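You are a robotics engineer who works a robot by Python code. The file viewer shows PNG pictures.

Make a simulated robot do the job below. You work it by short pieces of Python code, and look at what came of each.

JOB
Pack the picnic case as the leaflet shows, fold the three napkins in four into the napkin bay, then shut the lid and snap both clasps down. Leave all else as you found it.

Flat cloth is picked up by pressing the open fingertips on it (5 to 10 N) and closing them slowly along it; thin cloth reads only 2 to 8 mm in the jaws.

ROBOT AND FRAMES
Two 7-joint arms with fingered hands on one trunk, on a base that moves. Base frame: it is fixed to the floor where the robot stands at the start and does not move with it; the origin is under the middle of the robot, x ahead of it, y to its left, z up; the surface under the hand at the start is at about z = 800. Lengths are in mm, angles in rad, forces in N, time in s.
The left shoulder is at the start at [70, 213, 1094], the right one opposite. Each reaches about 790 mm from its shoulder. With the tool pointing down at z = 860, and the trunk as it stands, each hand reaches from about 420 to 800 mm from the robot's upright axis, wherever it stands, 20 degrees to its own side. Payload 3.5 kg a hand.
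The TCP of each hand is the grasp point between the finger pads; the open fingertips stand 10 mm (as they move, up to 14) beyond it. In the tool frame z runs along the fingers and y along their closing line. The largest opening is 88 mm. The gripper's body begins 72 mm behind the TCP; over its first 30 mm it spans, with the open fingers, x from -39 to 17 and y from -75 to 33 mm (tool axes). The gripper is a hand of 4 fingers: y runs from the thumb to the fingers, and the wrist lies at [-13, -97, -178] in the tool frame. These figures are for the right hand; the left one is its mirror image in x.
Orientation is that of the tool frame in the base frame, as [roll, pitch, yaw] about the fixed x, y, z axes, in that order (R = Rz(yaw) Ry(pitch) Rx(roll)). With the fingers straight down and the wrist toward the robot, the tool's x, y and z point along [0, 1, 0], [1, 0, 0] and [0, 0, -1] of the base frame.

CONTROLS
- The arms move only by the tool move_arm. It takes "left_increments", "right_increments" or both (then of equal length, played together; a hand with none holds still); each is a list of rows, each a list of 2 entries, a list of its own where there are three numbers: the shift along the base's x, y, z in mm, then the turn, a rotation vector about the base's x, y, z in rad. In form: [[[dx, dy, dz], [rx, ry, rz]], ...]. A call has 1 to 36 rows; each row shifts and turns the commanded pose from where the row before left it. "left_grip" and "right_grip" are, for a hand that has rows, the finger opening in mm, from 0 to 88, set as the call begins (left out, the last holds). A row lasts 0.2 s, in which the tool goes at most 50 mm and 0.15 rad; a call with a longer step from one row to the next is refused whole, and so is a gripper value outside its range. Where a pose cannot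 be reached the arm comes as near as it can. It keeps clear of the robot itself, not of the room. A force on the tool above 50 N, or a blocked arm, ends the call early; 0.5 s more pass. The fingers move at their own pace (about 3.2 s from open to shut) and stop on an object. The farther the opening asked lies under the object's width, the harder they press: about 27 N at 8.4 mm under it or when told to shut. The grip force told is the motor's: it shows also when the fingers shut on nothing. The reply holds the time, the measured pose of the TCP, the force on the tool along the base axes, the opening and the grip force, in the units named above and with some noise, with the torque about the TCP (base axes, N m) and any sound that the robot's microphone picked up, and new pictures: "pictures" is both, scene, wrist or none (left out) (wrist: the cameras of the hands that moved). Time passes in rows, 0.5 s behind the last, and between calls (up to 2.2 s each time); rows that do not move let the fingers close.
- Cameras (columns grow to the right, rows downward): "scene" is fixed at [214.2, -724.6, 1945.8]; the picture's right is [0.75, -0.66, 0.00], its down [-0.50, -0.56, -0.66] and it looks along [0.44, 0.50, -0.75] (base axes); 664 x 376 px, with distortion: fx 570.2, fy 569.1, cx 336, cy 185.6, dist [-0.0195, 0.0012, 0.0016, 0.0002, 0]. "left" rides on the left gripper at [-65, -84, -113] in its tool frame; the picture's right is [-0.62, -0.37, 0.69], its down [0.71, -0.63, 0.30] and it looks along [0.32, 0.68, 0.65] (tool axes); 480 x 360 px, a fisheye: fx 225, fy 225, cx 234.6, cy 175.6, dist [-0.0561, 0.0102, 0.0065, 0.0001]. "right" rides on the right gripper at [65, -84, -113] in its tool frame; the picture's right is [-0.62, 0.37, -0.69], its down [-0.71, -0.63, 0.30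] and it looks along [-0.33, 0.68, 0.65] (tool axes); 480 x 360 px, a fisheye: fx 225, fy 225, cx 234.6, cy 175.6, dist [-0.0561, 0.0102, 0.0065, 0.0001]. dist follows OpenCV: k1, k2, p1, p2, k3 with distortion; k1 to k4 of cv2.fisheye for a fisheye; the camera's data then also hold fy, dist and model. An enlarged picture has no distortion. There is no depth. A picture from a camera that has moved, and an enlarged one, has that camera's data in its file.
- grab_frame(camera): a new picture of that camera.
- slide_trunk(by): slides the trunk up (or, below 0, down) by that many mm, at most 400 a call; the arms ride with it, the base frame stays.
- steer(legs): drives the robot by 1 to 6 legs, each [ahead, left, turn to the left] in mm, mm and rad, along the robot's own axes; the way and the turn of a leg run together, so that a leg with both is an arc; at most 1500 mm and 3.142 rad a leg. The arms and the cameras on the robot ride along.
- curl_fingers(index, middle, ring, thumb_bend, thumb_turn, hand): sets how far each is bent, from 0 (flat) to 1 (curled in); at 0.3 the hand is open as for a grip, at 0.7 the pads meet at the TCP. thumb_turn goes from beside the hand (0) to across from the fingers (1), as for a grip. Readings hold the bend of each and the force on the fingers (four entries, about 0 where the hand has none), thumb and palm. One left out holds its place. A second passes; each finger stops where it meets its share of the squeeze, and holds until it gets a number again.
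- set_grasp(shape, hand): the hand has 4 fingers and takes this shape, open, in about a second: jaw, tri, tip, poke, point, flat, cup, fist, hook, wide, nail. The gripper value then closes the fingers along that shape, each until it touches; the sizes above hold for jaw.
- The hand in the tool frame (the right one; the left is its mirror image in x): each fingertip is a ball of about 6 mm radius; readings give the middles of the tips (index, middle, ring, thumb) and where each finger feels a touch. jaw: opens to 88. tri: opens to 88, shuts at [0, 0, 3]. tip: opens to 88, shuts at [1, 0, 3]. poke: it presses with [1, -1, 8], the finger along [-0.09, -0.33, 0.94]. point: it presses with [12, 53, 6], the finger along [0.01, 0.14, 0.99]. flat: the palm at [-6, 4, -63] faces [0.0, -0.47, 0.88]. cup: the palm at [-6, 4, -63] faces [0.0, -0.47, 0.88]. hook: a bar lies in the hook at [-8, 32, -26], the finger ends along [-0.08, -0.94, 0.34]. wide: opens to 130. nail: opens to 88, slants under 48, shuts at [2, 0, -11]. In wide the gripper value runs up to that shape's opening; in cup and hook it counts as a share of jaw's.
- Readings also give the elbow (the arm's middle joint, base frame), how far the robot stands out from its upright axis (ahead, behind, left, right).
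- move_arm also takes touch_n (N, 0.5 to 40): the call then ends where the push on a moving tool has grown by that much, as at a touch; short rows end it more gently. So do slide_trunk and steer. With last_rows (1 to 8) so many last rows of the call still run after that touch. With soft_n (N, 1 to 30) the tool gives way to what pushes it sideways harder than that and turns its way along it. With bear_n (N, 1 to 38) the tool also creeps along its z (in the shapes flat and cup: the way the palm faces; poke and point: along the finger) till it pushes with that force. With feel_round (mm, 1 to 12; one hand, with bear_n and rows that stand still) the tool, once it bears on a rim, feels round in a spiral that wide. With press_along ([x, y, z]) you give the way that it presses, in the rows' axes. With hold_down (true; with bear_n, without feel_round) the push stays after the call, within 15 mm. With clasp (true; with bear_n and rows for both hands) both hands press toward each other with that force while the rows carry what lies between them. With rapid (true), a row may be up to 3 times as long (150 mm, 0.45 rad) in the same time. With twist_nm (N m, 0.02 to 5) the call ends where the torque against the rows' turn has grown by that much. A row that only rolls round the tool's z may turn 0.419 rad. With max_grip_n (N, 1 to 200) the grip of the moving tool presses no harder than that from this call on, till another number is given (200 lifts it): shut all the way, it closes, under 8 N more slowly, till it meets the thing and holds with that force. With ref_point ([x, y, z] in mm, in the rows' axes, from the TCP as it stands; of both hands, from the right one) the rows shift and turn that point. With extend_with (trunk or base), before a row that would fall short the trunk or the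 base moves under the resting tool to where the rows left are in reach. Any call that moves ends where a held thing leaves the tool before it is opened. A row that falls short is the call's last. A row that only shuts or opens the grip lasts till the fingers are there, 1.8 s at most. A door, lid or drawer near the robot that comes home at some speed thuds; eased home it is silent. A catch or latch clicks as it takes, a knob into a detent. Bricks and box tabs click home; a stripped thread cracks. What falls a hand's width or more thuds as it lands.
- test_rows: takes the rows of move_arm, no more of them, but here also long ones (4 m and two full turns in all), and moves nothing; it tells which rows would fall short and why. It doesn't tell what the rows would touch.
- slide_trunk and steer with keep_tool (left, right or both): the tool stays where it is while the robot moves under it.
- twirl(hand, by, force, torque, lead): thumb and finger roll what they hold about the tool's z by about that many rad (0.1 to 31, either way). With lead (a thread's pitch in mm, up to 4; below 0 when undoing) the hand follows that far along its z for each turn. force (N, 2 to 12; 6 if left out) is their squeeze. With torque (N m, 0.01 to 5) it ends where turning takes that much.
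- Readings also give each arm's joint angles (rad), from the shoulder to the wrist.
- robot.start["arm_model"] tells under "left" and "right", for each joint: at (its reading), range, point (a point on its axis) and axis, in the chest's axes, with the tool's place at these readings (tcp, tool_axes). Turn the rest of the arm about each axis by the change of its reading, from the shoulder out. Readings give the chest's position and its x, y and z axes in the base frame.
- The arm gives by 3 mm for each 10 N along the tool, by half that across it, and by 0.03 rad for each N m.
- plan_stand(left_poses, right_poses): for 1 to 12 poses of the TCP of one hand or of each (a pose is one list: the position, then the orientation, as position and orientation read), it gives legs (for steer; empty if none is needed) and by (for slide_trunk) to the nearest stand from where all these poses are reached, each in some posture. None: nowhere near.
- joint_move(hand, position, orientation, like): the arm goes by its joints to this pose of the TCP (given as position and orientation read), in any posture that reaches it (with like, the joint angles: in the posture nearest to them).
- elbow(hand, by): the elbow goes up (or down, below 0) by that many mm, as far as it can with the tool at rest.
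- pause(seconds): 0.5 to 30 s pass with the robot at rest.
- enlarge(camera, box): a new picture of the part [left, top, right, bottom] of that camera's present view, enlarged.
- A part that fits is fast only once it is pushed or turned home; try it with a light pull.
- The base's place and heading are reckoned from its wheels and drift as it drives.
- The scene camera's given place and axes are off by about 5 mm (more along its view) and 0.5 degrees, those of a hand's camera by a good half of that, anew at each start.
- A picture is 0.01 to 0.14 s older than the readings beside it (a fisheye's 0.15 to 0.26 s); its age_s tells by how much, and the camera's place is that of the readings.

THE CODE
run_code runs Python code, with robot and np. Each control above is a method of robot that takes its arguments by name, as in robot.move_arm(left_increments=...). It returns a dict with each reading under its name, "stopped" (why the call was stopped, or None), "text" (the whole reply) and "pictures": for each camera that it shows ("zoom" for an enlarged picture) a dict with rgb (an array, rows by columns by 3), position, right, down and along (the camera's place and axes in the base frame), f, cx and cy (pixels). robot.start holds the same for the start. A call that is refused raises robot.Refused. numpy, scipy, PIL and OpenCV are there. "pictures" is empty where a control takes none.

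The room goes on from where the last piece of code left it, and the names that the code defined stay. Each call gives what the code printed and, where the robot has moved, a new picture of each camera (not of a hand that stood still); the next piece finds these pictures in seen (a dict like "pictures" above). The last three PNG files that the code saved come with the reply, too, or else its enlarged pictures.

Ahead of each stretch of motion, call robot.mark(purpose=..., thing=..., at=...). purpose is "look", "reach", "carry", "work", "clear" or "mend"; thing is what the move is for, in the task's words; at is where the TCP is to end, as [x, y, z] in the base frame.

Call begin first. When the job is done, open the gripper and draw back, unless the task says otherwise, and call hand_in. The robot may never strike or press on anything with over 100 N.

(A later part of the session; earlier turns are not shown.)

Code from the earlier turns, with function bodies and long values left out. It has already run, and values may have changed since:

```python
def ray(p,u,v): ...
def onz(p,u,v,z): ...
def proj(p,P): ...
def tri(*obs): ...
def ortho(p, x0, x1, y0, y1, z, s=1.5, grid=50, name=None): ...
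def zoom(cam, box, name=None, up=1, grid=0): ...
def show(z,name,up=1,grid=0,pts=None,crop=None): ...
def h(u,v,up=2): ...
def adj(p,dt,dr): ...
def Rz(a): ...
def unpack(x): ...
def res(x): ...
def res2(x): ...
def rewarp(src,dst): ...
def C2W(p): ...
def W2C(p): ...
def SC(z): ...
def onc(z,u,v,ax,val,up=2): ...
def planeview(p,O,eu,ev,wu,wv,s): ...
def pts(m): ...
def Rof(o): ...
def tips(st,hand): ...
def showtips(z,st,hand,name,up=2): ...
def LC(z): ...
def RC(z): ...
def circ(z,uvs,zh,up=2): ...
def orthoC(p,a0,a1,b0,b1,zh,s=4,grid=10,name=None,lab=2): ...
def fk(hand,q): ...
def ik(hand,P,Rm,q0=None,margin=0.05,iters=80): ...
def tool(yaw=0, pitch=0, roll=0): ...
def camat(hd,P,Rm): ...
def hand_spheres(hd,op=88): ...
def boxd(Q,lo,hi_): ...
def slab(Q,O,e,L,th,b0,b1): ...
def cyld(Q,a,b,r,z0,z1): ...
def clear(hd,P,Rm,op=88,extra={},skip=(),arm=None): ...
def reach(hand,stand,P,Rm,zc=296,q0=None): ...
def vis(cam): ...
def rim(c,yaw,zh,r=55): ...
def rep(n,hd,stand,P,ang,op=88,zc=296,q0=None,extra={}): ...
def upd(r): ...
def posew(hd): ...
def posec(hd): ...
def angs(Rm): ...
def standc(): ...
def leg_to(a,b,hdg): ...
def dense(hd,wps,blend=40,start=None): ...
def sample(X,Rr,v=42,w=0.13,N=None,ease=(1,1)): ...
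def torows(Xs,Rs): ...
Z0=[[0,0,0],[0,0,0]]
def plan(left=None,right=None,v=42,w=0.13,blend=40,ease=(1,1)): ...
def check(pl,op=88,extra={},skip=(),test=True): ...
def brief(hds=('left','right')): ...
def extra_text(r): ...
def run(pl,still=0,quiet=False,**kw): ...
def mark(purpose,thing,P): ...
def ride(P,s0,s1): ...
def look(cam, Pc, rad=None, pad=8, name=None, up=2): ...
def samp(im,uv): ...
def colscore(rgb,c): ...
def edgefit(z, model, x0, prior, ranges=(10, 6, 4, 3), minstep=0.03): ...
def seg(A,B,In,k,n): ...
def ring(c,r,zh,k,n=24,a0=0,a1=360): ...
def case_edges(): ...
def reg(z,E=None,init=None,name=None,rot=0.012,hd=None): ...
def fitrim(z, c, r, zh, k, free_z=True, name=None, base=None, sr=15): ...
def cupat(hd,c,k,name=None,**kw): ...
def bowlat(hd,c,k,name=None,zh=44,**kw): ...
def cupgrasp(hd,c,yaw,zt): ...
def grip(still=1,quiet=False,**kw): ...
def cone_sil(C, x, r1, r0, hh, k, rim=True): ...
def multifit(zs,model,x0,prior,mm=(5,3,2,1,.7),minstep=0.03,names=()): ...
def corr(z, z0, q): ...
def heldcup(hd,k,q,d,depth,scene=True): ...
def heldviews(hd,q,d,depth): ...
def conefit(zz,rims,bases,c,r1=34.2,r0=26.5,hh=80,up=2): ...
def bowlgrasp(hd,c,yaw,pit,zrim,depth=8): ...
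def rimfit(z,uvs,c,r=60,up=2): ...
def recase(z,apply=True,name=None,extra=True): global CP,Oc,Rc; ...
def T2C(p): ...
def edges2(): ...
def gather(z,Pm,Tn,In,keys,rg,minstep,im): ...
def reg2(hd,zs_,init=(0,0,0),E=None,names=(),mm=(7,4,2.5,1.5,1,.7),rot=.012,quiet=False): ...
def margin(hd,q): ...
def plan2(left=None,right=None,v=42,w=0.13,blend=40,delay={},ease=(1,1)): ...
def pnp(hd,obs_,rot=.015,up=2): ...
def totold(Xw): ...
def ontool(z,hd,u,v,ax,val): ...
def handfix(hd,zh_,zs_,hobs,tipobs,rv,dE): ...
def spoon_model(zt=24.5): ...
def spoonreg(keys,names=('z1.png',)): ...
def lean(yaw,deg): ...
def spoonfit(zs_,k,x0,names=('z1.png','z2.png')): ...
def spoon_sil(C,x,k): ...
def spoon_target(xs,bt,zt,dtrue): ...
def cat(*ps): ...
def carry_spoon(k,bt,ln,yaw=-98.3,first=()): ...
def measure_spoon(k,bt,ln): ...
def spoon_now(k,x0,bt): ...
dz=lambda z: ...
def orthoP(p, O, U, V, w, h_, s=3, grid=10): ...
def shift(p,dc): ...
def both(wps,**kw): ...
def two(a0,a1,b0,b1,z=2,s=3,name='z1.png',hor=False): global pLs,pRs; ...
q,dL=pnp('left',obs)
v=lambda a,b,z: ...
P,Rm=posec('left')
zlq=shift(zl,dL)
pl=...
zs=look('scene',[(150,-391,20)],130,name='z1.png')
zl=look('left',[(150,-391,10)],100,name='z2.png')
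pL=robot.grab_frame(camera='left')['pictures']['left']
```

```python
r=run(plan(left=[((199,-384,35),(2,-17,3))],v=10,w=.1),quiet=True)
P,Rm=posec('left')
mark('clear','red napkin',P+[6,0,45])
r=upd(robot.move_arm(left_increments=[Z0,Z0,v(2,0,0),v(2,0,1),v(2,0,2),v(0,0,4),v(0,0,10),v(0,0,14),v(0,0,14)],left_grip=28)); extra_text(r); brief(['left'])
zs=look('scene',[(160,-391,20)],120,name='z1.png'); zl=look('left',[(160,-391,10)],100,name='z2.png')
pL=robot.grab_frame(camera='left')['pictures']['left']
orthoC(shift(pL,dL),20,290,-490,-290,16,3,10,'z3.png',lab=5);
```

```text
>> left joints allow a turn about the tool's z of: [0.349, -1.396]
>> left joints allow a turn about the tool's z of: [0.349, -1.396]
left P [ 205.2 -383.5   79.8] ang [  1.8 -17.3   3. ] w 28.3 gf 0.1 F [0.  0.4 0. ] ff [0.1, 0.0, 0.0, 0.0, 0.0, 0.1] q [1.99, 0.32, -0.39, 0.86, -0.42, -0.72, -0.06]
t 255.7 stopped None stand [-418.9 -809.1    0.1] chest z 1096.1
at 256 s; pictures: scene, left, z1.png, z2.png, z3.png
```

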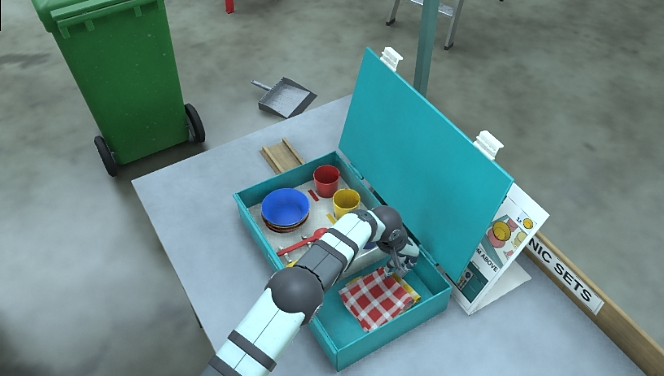

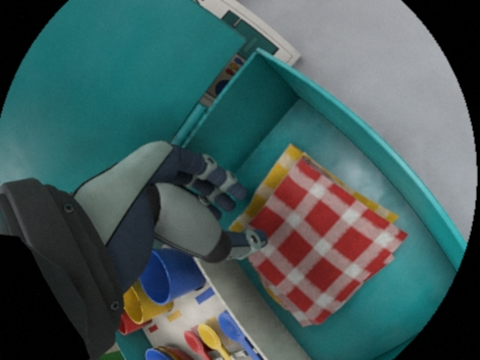

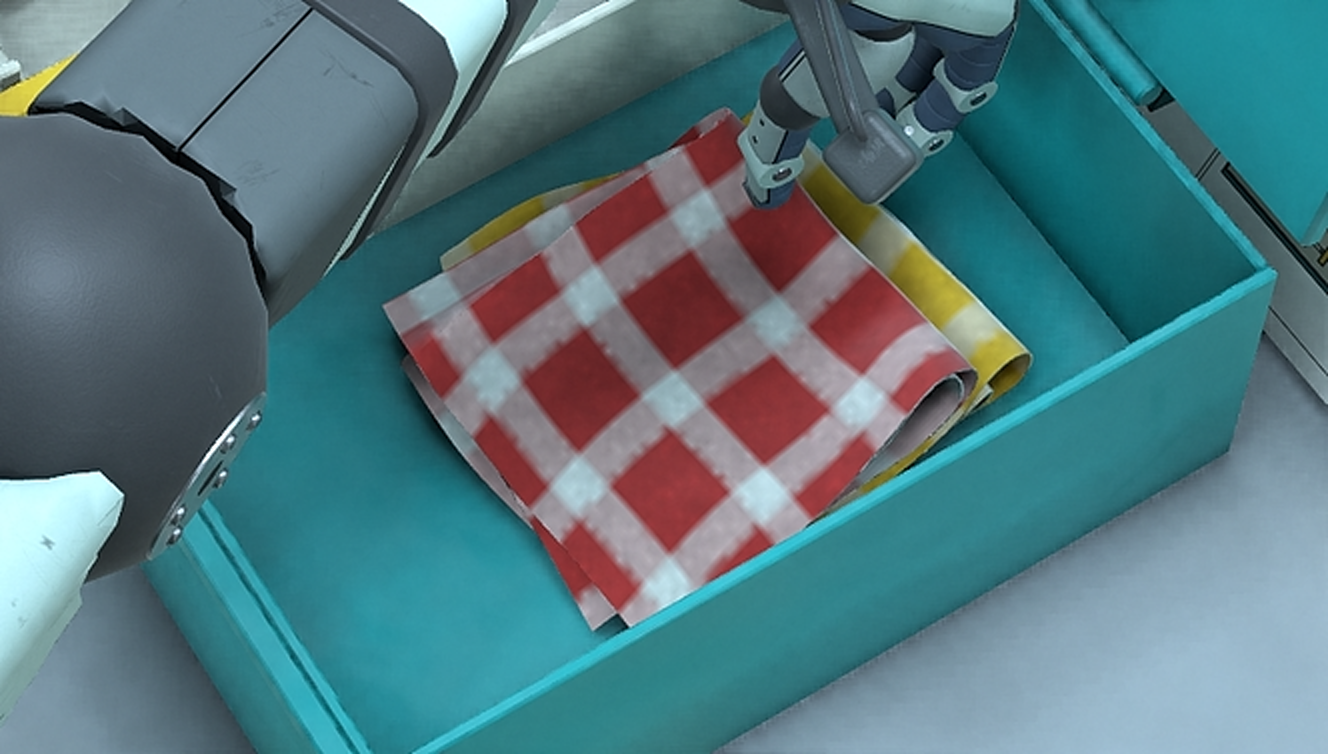

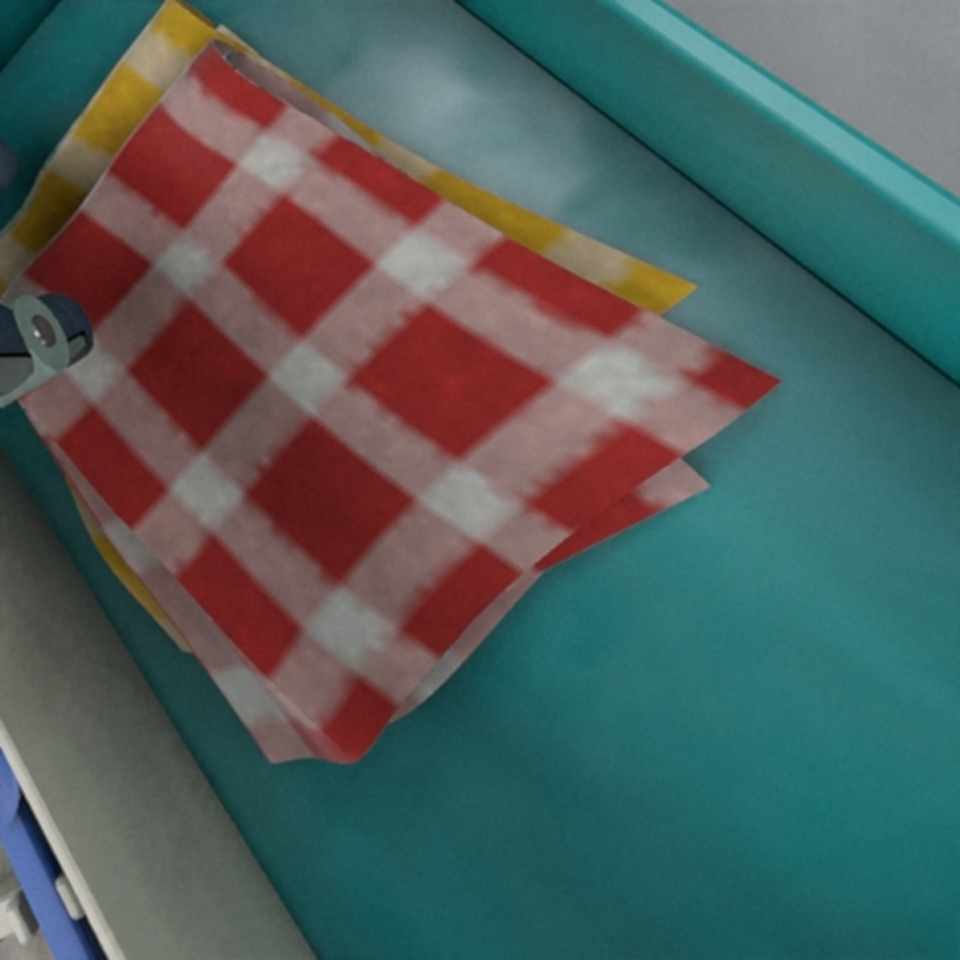

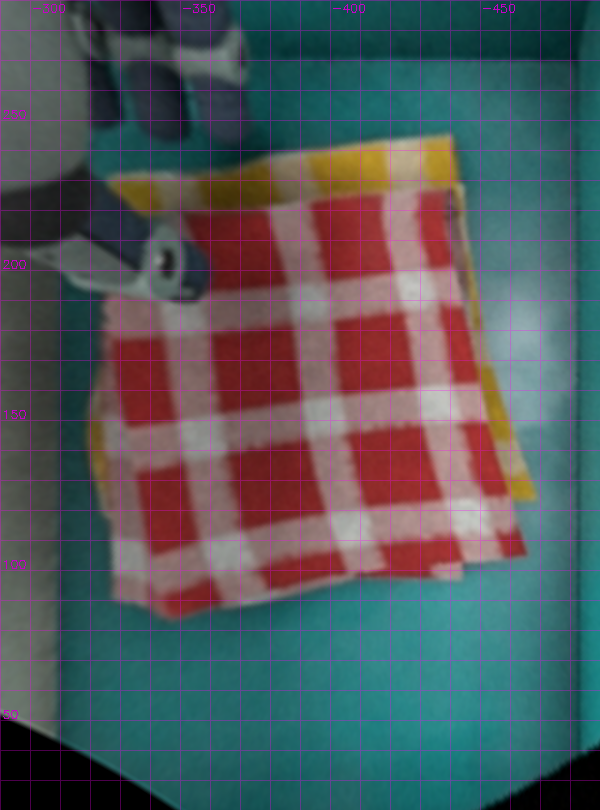

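```python
pR=robot.grab_frame(camera='right')['pictures']['right']
show(pR,'z1.png',2)
orthoC(pR,-900,1500,-4000,-1000,-798,.35,200,'z2.png',lab=2);
orthoC(shift(pR,(0,0,-3)),-220,200,-1400,-1000,1,2,10,'z3.png',lab=5);
```

```text
at 256 s; pictures: z1.png, z2.png, z3.png
```

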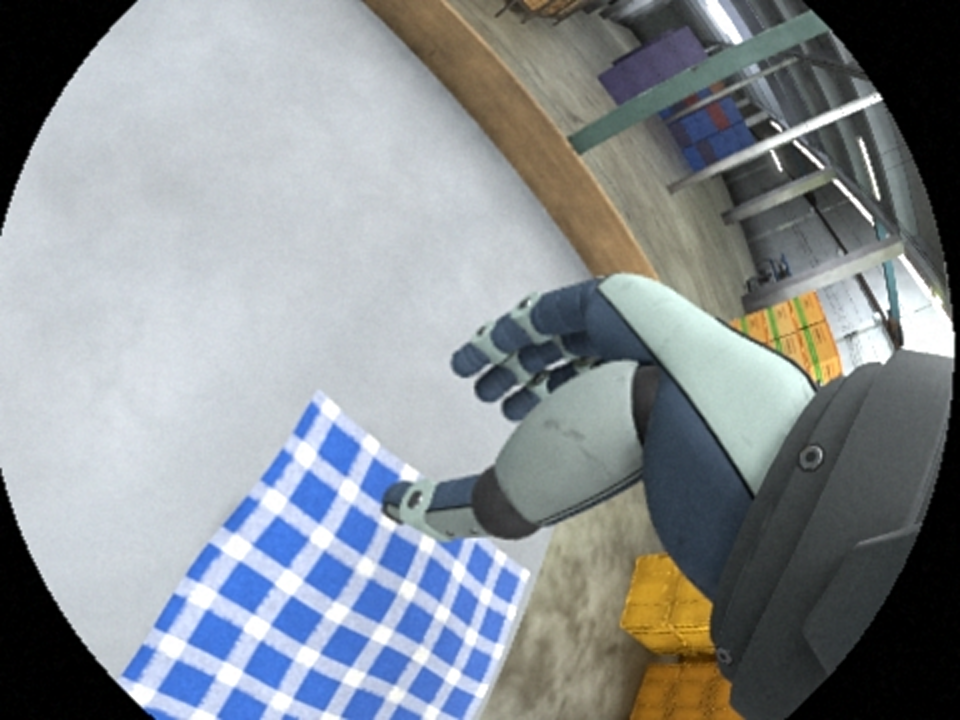

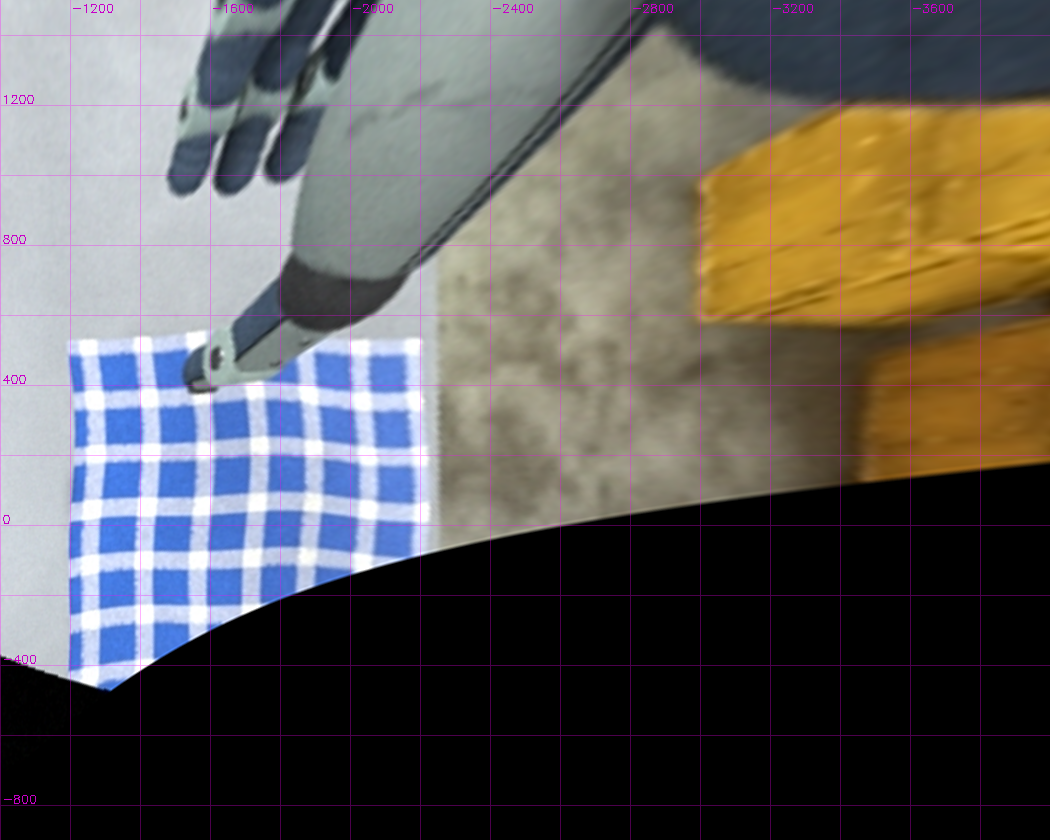

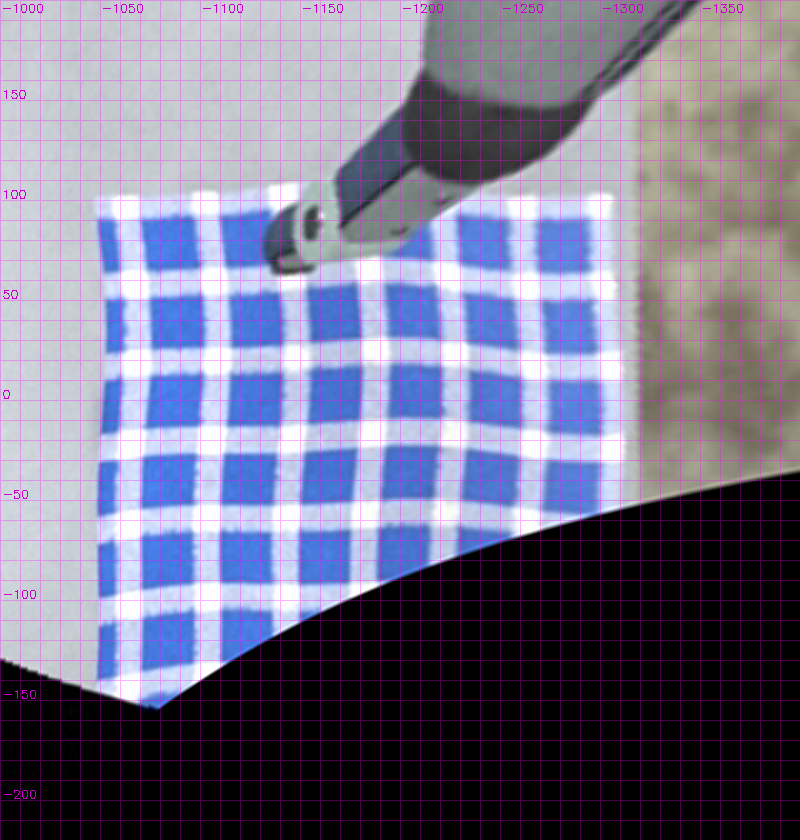

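```python
S3=np.array([-470,-1100,0.]); s0=standc()
PL=ride((-31,-1070,135),S3,s0); PR=ride((-27,-1276,139),S3,s0); print(PL,PR)
P,Rm=posec('left')
pl=plan2(left=[(P+[-10,0,62],(0,-8,0),30),((130,-560,145),(0,0,0),50),(PL,(0,0,0))],right=[(PR,(0,0,0))],v=44,w=.13,delay={'right':6})
check(pl,50)
mark('reach','blue napkin',(-31,-1070,135))
r=run(pl,left_grip=50,right_grip=50)
r=upd(robot.steer(legs=[leg_to(*S3)])); extra_text(r); brief()
two(-190,130,-1330,-1010,1,hor=True)
```

```text
[  20. -778.  135.] [  24.5 -984.   139. ]
left rows 13 ikerr 0 [2.82, -0.35, 0.51, 2.18, 0.23, 0.02, 0.58] {'back': (30, 5, 1), 'rightw': (38, 4, 4), 'lid': (44, 6, 1), 'div': (63, 12, 1)}
right rows 13 ikerr 0 [2.51, 0.61, 0.75, 2.33, 0.92, 0.23, -0.03] {'table': (130, 0, 10), 'front': (440, 23, 10), 'rightw': (441, 23, 10), 'leaf': (529, 5, 10)}
every row is in reach
left fingertips at the last pose, as now bent (base frame): [[533.0, -639.0, 930.0], [535.0, -625.0, 930.0], [538.0, -611.0, 933.0], [494.0, -626.0, 930.0]]
right fingertips at the last pose, as now bent (base frame): [[512.0, -835.0, 934.0], [509.0, -850.0, 934.0], [508.0, -863.0, 937.0], [451.0, -829.0, 934.0]]
>> left joints allow a turn about the tool's z of: [3.491, -0.349]
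right joints allow a turn about the tool's z of: [3.84, -3.491]
left P [  19.7 -778.7  135. ] ang [0.1 0.2 0. ] w 48.5 gf 0.0 F [-0.2 -0.  -0.3] ff [0.1, 0.0, 0.1, 0.0, 0.0, 0.0] q [2.69, -0.13, 0.7, 2.2, 0.56, 0.06, 0.51]
right P [  24.5 -985.3  139. ] ang [-0.1  0.1  0.1] w 49.7 gf 0.0 F [-0.2  0.7 -0.1] ff [0.0, 0.0, 0.0, 0.0, 0.0, 0.1] q [2.52, 0.61, 0.76, 2.36, 0.93, 0.24, 0.0]
t 259.4 stopped None stand [-418.9 -809.1    0.1] chest z 1096.3
left P [  -32.3 -1072.6   134.9] ang [-0.2  0.2  0.1] w 48.5 gf 0.1 F [ 0.1 -0.1 -0.5] ff [0.0, 0.0, 0.0, 0.0, 0.0, 0.0] q [2.69, -0.14, 0.7, 2.2, 0.56, 0.06, 0.51]
right P [  -28.1 -1279.7   138.9] ang [-0.4  0.1  0.2] w 49.7 gf 0.0 F [ 0.1  0.4 -0.5] ff [0.0, 0.1, 0.0, 0.1, 0.0, 0.0] q [2.52, 0.61, 0.76, 2.36, 0.93, 0.24, -0.0]
t 262.0 stopped None stand [ -470.  -1097.8    -0.3] chest z 1096.2
at 262 s; pictures: scene, right, left, z1.png
```

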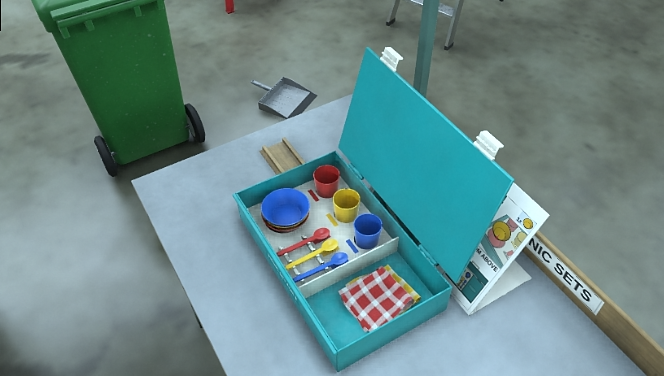

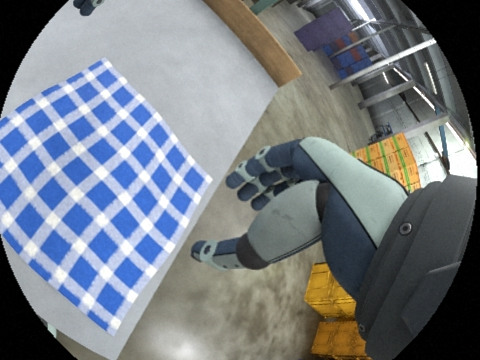

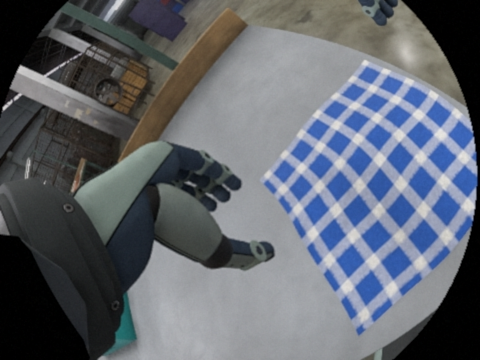

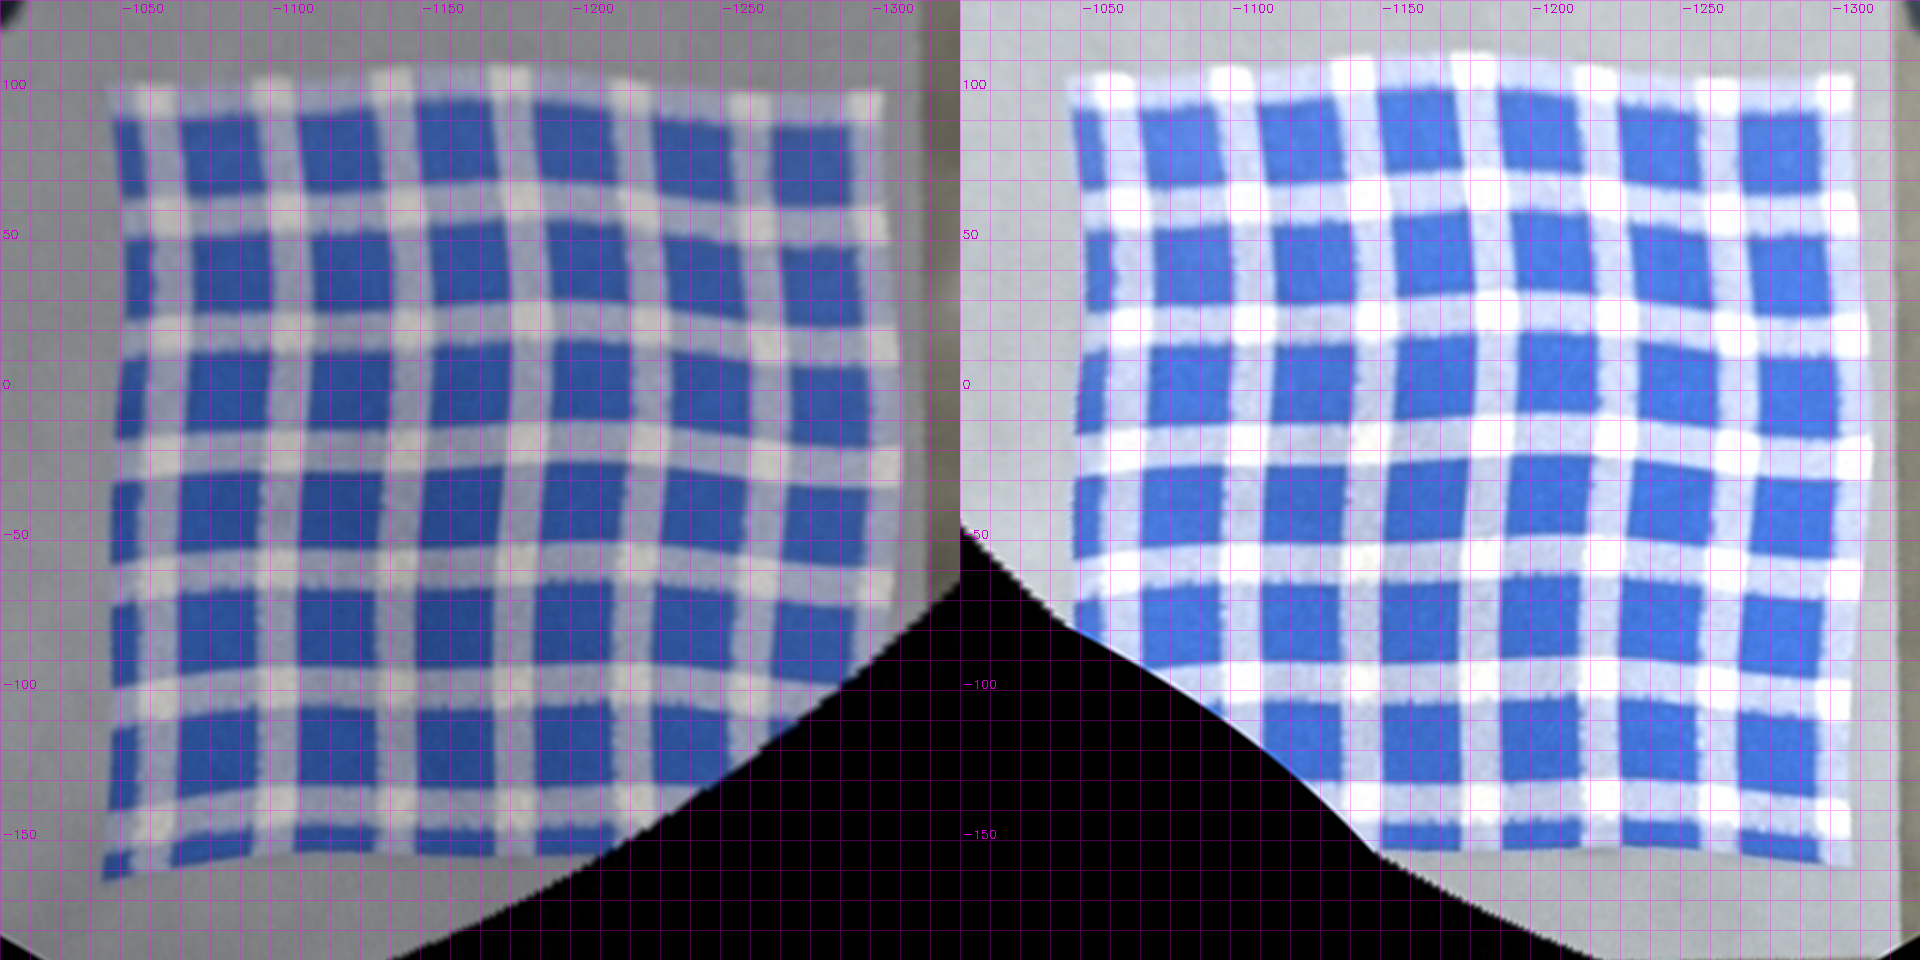

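```python
PL=np.array([-31,-1080,16.]); PR=np.array([-24.5,-1285.5,19.5])
pl=plan(left=[(PL+[0,0,25],(0,0,0),15),(PL,)],right=[(PR+[0,0,25],(0,0,0),15),(PR,)],v=28)
mark('reach','blue napkin',(-31,-1080,8))
r=run(pl,quiet=True)
rows=[dz(-1.5)]+[Z0]*3
r=upd(robot.move_arm(left_increments=rows,right_increments=rows,bear_n=7)); brief()
two(-160,110,-1340,-1020,1,hor=True,name='z1.png')
```

```text
>> left joints allow a turn about the tool's z of: [3.316, -0.349]
right joints allow a turn about the tool's z of: [1.047, -3.491]
left P [  -30.6 -1079.7     8.5] ang [-0.2  0.2 -0. ] w 49.0 gf 0.0 F [-0.6 -0.1  8.3] ff [0.0, 0.0, 0.1, 0.0, 0.1, 0.0] q [2.21, -0.22, 0.68, 2.08, 0.76, 0.4, 0.56]
right P [  -24.4 -1284.6    12.5] ang [-0.   0.5  0. ] w 49.9 gf 0.0 F [-0.  -0.4  7.9] ff [0.0, 0.0, 0.0, 0.0, 0.0, 0.0] q [2.13, 0.56, 0.63, 2.27, 0.74, 0.64, -0.12]
t 264.9 stopped None stand [ -470.  -1097.9    -0.3] chest z 1095.7
at 265 s; pictures: scene, right, left, z1.png
```

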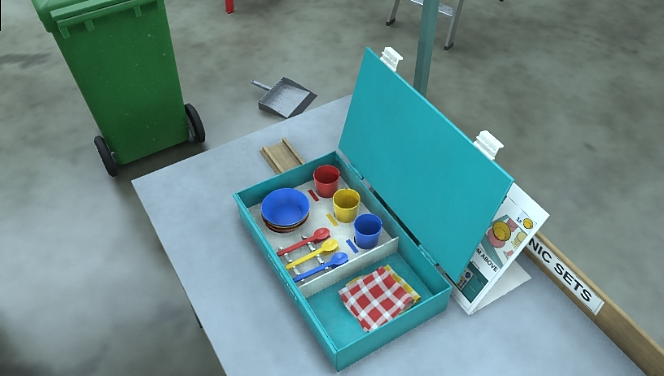

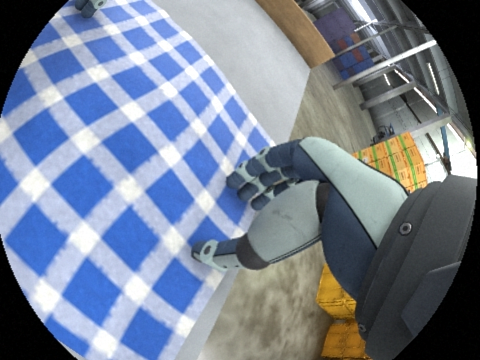

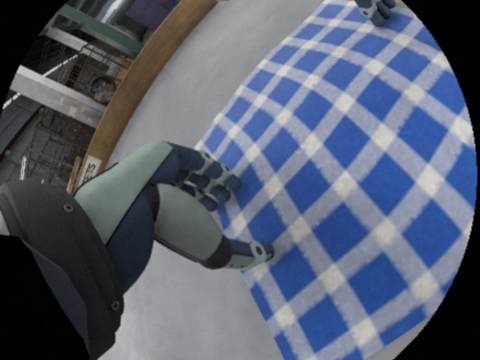

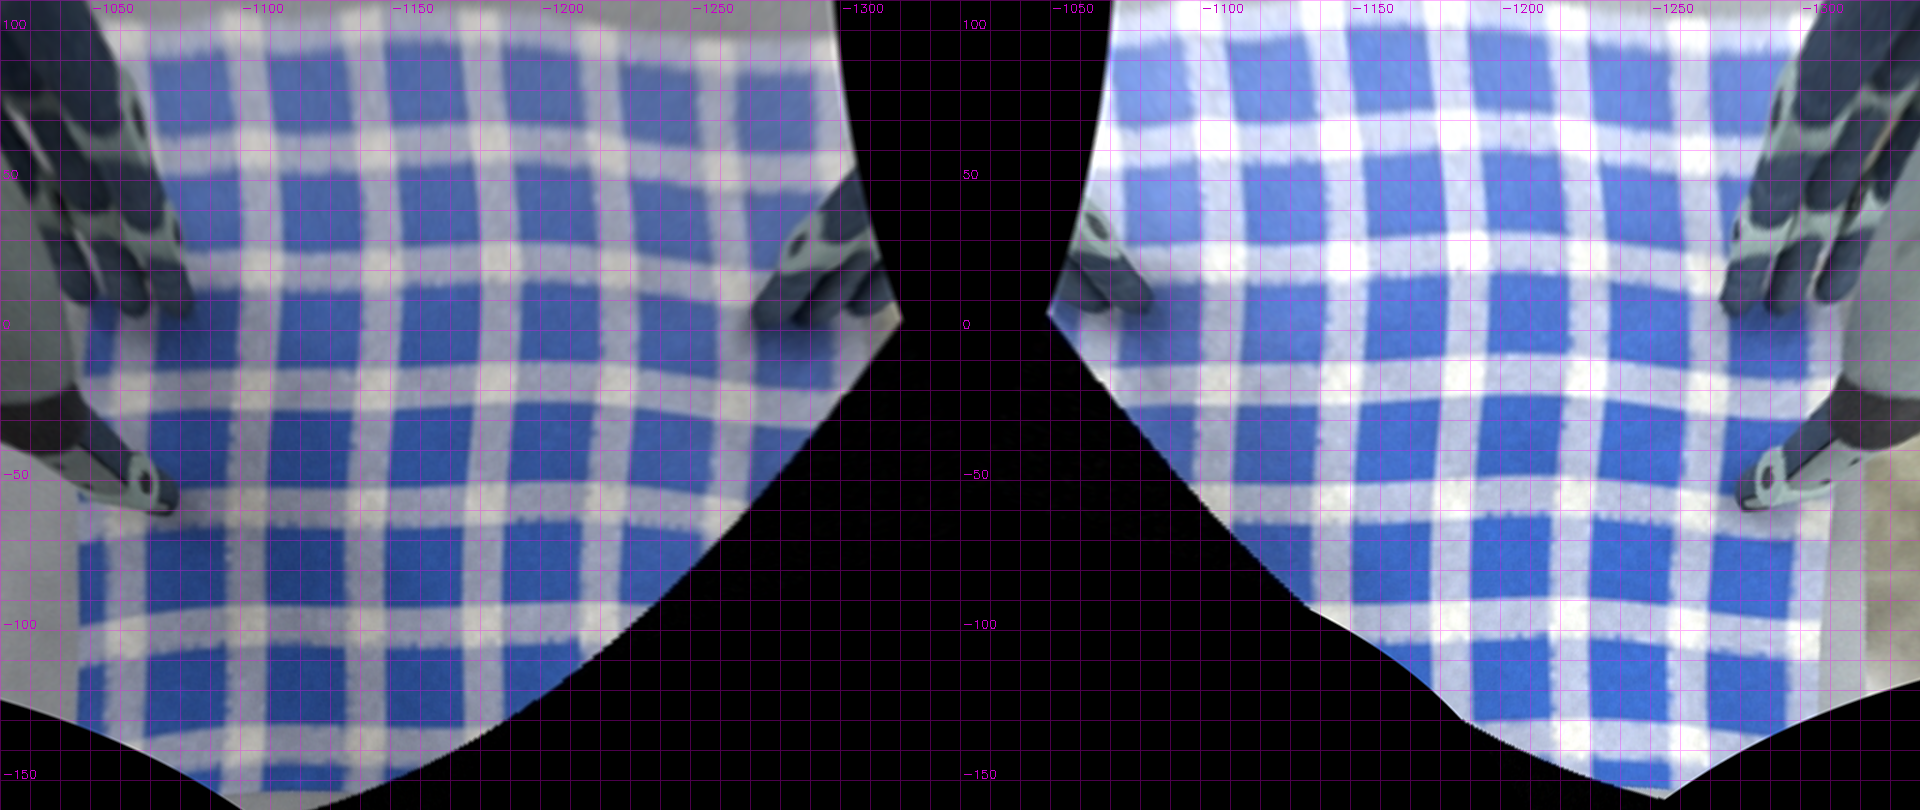

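```python
mark('work','blue napkin',posec('left')[0])
rows=[Z0]*11
r=upd(robot.move_arm(left_increments=rows,right_increments=rows,bear_n=7,left_grip=0,right_grip=0,max_grip_n=16)); extra_text(r); brief()
two(-160,110,-1340,-1020,1,hor=True,name='z1.png')
```

```text
>> left joints allow a turn about the tool's z of: [3.316, -0.349]
right joints allow a turn about the tool's z of: [1.047, -3.491]
left P [  -30.5 -1079.4     8.7] ang [-0.1  0.2 -0. ] w 0.0 gf 15.4 F [-0.8  0.1  5.6] ff [0.0, 0.1, 0.0, 0.0, 0.1, 0.0] q [2.21, -0.22, 0.68, 2.09, 0.76, 0.4, 0.56]
right P [  -24.1 -1284.     12.8] ang [0.1 0.2 0.1] w 0.0 gf 16.2 F [-0.9  1.2  6.6] ff [0.0, 0.1, 0.0, 0.0, 0.0, 0.1] q [2.13, 0.56, 0.63, 2.26, 0.74, 0.63, -0.12]
t 269.9 stopped None stand [ -470.  -1097.9    -0.3] chest z 1095.5
at 270 s; pictures: scene, right, left, z1.png
```

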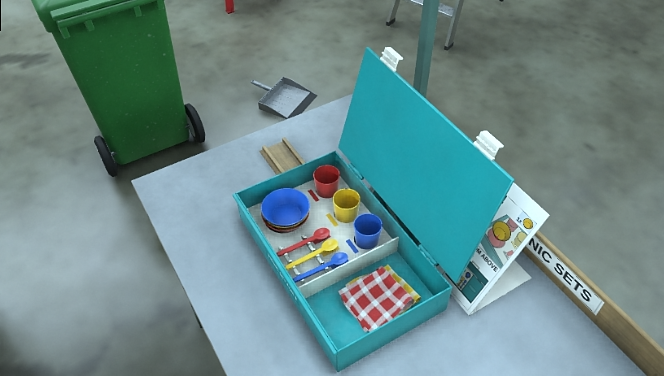

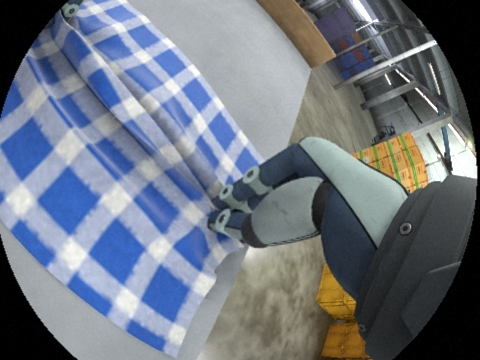

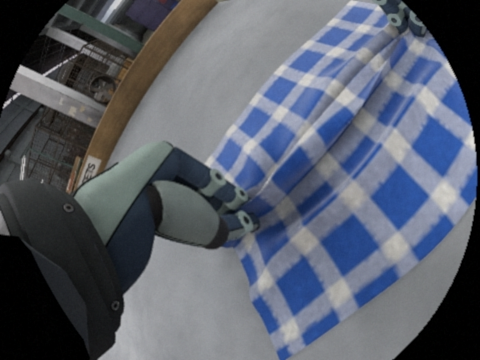

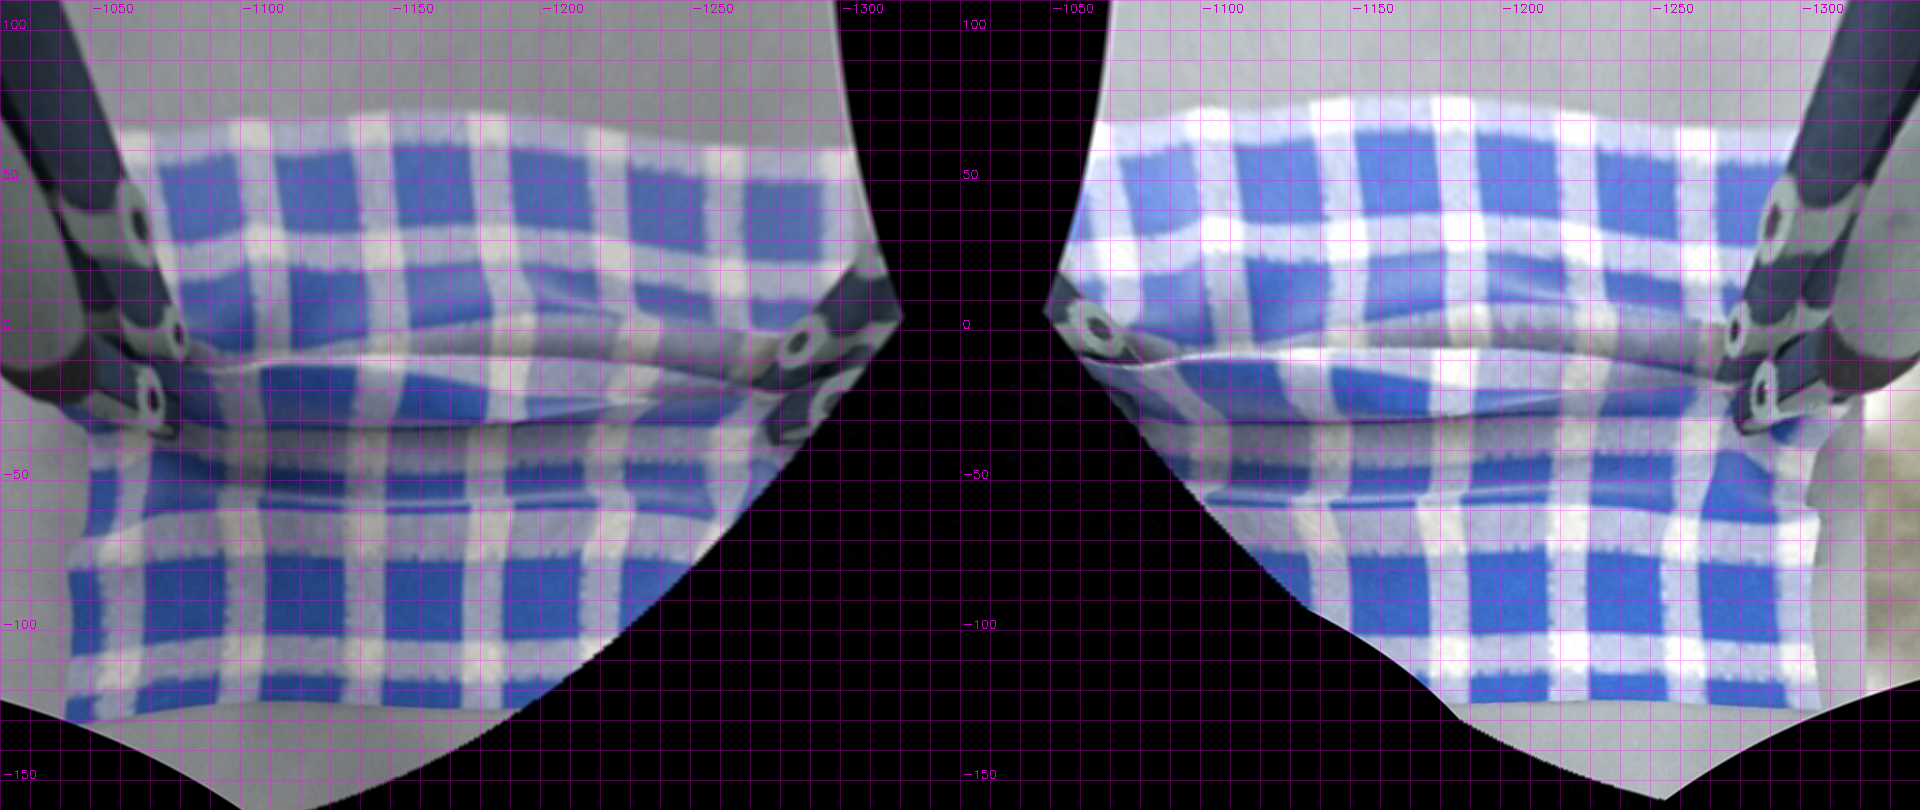

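```python
PL,_=posec('left'); PR,_=posec('right'); dLR=PR-PL; dLR[2]=4; dLR[1]+=1.5; print(dLR)
bL=PL[1]+50
pl=both([((PL[0]+4,PL[1]+6,118),(0,7,0),40),((-17,bL,127),(0,12,0))],v=24,w=.11)
check(pl,0)
mark('work','blue napkin',(-17,bL,127))
r=run(pl)
two(-110,80,-1300,-960,25)
```

```text
[   6.4 -203.2    4. ]
left rows 8 ikerr 0 [2.54, -0.03, 0.73, 2.32, 0.82, 0.42, 0.56] {'table': (12, 0, 1), 'front': (513, 12, 8), 'rightw': (513, 12, 8), 'leaf': (579, 13, 8)}
right rows 8 ikerr 0 [2.43, 0.38, 0.78, 2.38, 0.96, 0.54, 0.25] {'table': (16, 0, 1), 'front': (679, 23, 8), 'rightw': (680, 23, 8), 'leaf': (767, 5, 8)}
every row is in reach
left fingertips at the last pose, as now bent (base frame): [[435.0, -877.0, 919.0], [436.0, -863.0, 920.0], [435.0, -848.0, 922.0], [425.0, -870.0, 919.0]]
right fingertips at the last pose, as now bent (base frame): [[406.0, -1067.0, 922.0], [402.0, -1082.0, 923.0], [395.0, -1094.0, 925.0], [395.0, -1071.0, 921.0]]
>> left joints allow a turn about the tool's z of: [3.316, -0.698]
right joints allow a turn about the tool's z of: [1.222, -3.316]
left P [  -17.6 -1028.9   124.6] ang [-0.1 11.8  0. ] w 0.0 gf 16.3 F [-0.3 -1.4 -0.4] ff [0.0, 0.0, 0.0, 0.0, 0.1, 0.0] q [2.56, -0.03, 0.72, 2.35, 0.81, 0.44, 0.57]
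right P [  -10.4 -1233.6   127. ] ang [-0.1 11.8  0. ] w 0.0 gf 15.8 F [-0.3  1.5 -0.5] ff [0.0, 0.1, 0.0, 0.1, 0.0, 0.0] q [2.42, 0.35, 0.79, 2.39, 0.97, 0.54, 0.3]
t 272.9 stopped None stand [ -470.  -1097.9    -0.3] chest z 1096.3
at 273 s; pictures: scene, right, left, z1.png
```

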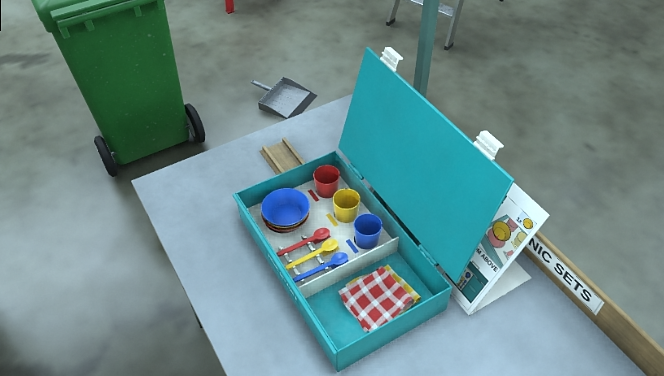

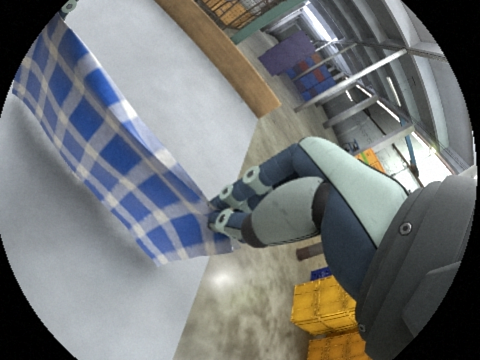

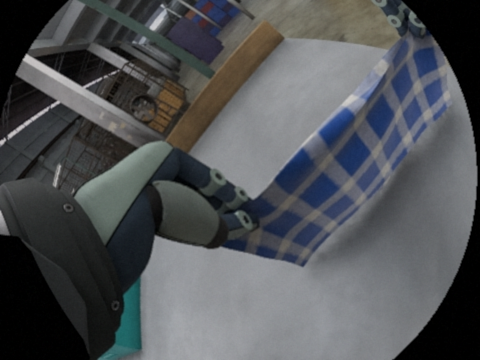

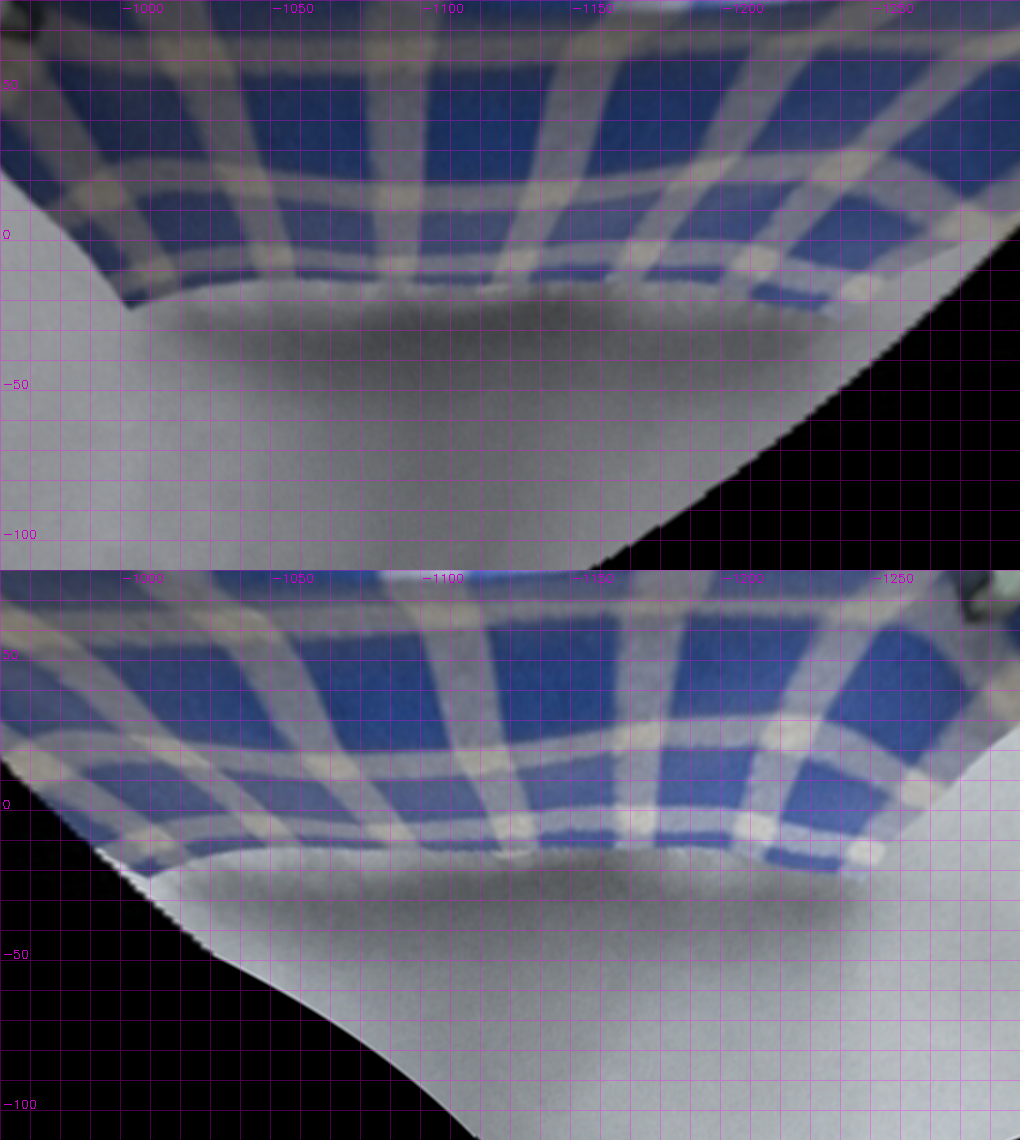

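```python
dLR=np.array([6,-202.5,3.5])
pl=both([((-11,bL,100),(0,11,0),10),((45,bL,89),(0,9,0),25),((75,bL,69),(0,6,0),20),((102,bL,46),(0,2,0),20),((121,bL,19),(0,-5,0))],v=16,w=.11)
check(pl,0,test=False)
mark('work','blue napkin',(121,bL,19))
r=run(pl)
two(-30,180,-1300,-960,4)
```

```text
left rows 13 ikerr 0 [2.05, -0.03, 0.51, 1.47, 0.51, -0.01, -0.02] {'table': (9, 4, 13), 'front': (467, 27, 13), 'rightw': (468, 27, 13), 'leaf': (494, 14, 13)}
right rows 13 ikerr 0 [1.97, 0.26, 0.71, 1.49, 0.66, 0.08, -0.32] {'table': (13, 4, 13), 'rightw': (659, 23, 13), 'front': (661, 23, 10), 'leaf': (681, 23, 13)}
>> left joints allow a turn about the tool's z of: [1.92, -0.873]
right joints allow a turn about the tool's z of: [1.047, -1.745]
left P [  121.2 -1029.4    18.7] ang [-0.1 -4.7 -0.3] w 0.0 gf 16.0 F [-0.3 -0.1  0.1] ff [0.0, 0.0, 0.0, 0.0, 0.0, 0.0] q [2.07, -0.01, 0.5, 1.52, 0.5, 0.02, -0.0]
right P [  126.4 -1231.2    22.4] ang [ 0.1 -5.  -0.3] w 0.0 gf 15.9 F [-0.4  0.  -0.1] ff [0.0, 0.0, 0.1, 0.0, 0.0, 0.0] q [2.0, 0.25, 0.69, 1.53, 0.65, 0.09, -0.28]
t 276.4 stopped None stand [ -470.  -1097.9    -0.3] chest z 1096.1
at 276 s; pictures: scene, right, left, z1.png
```

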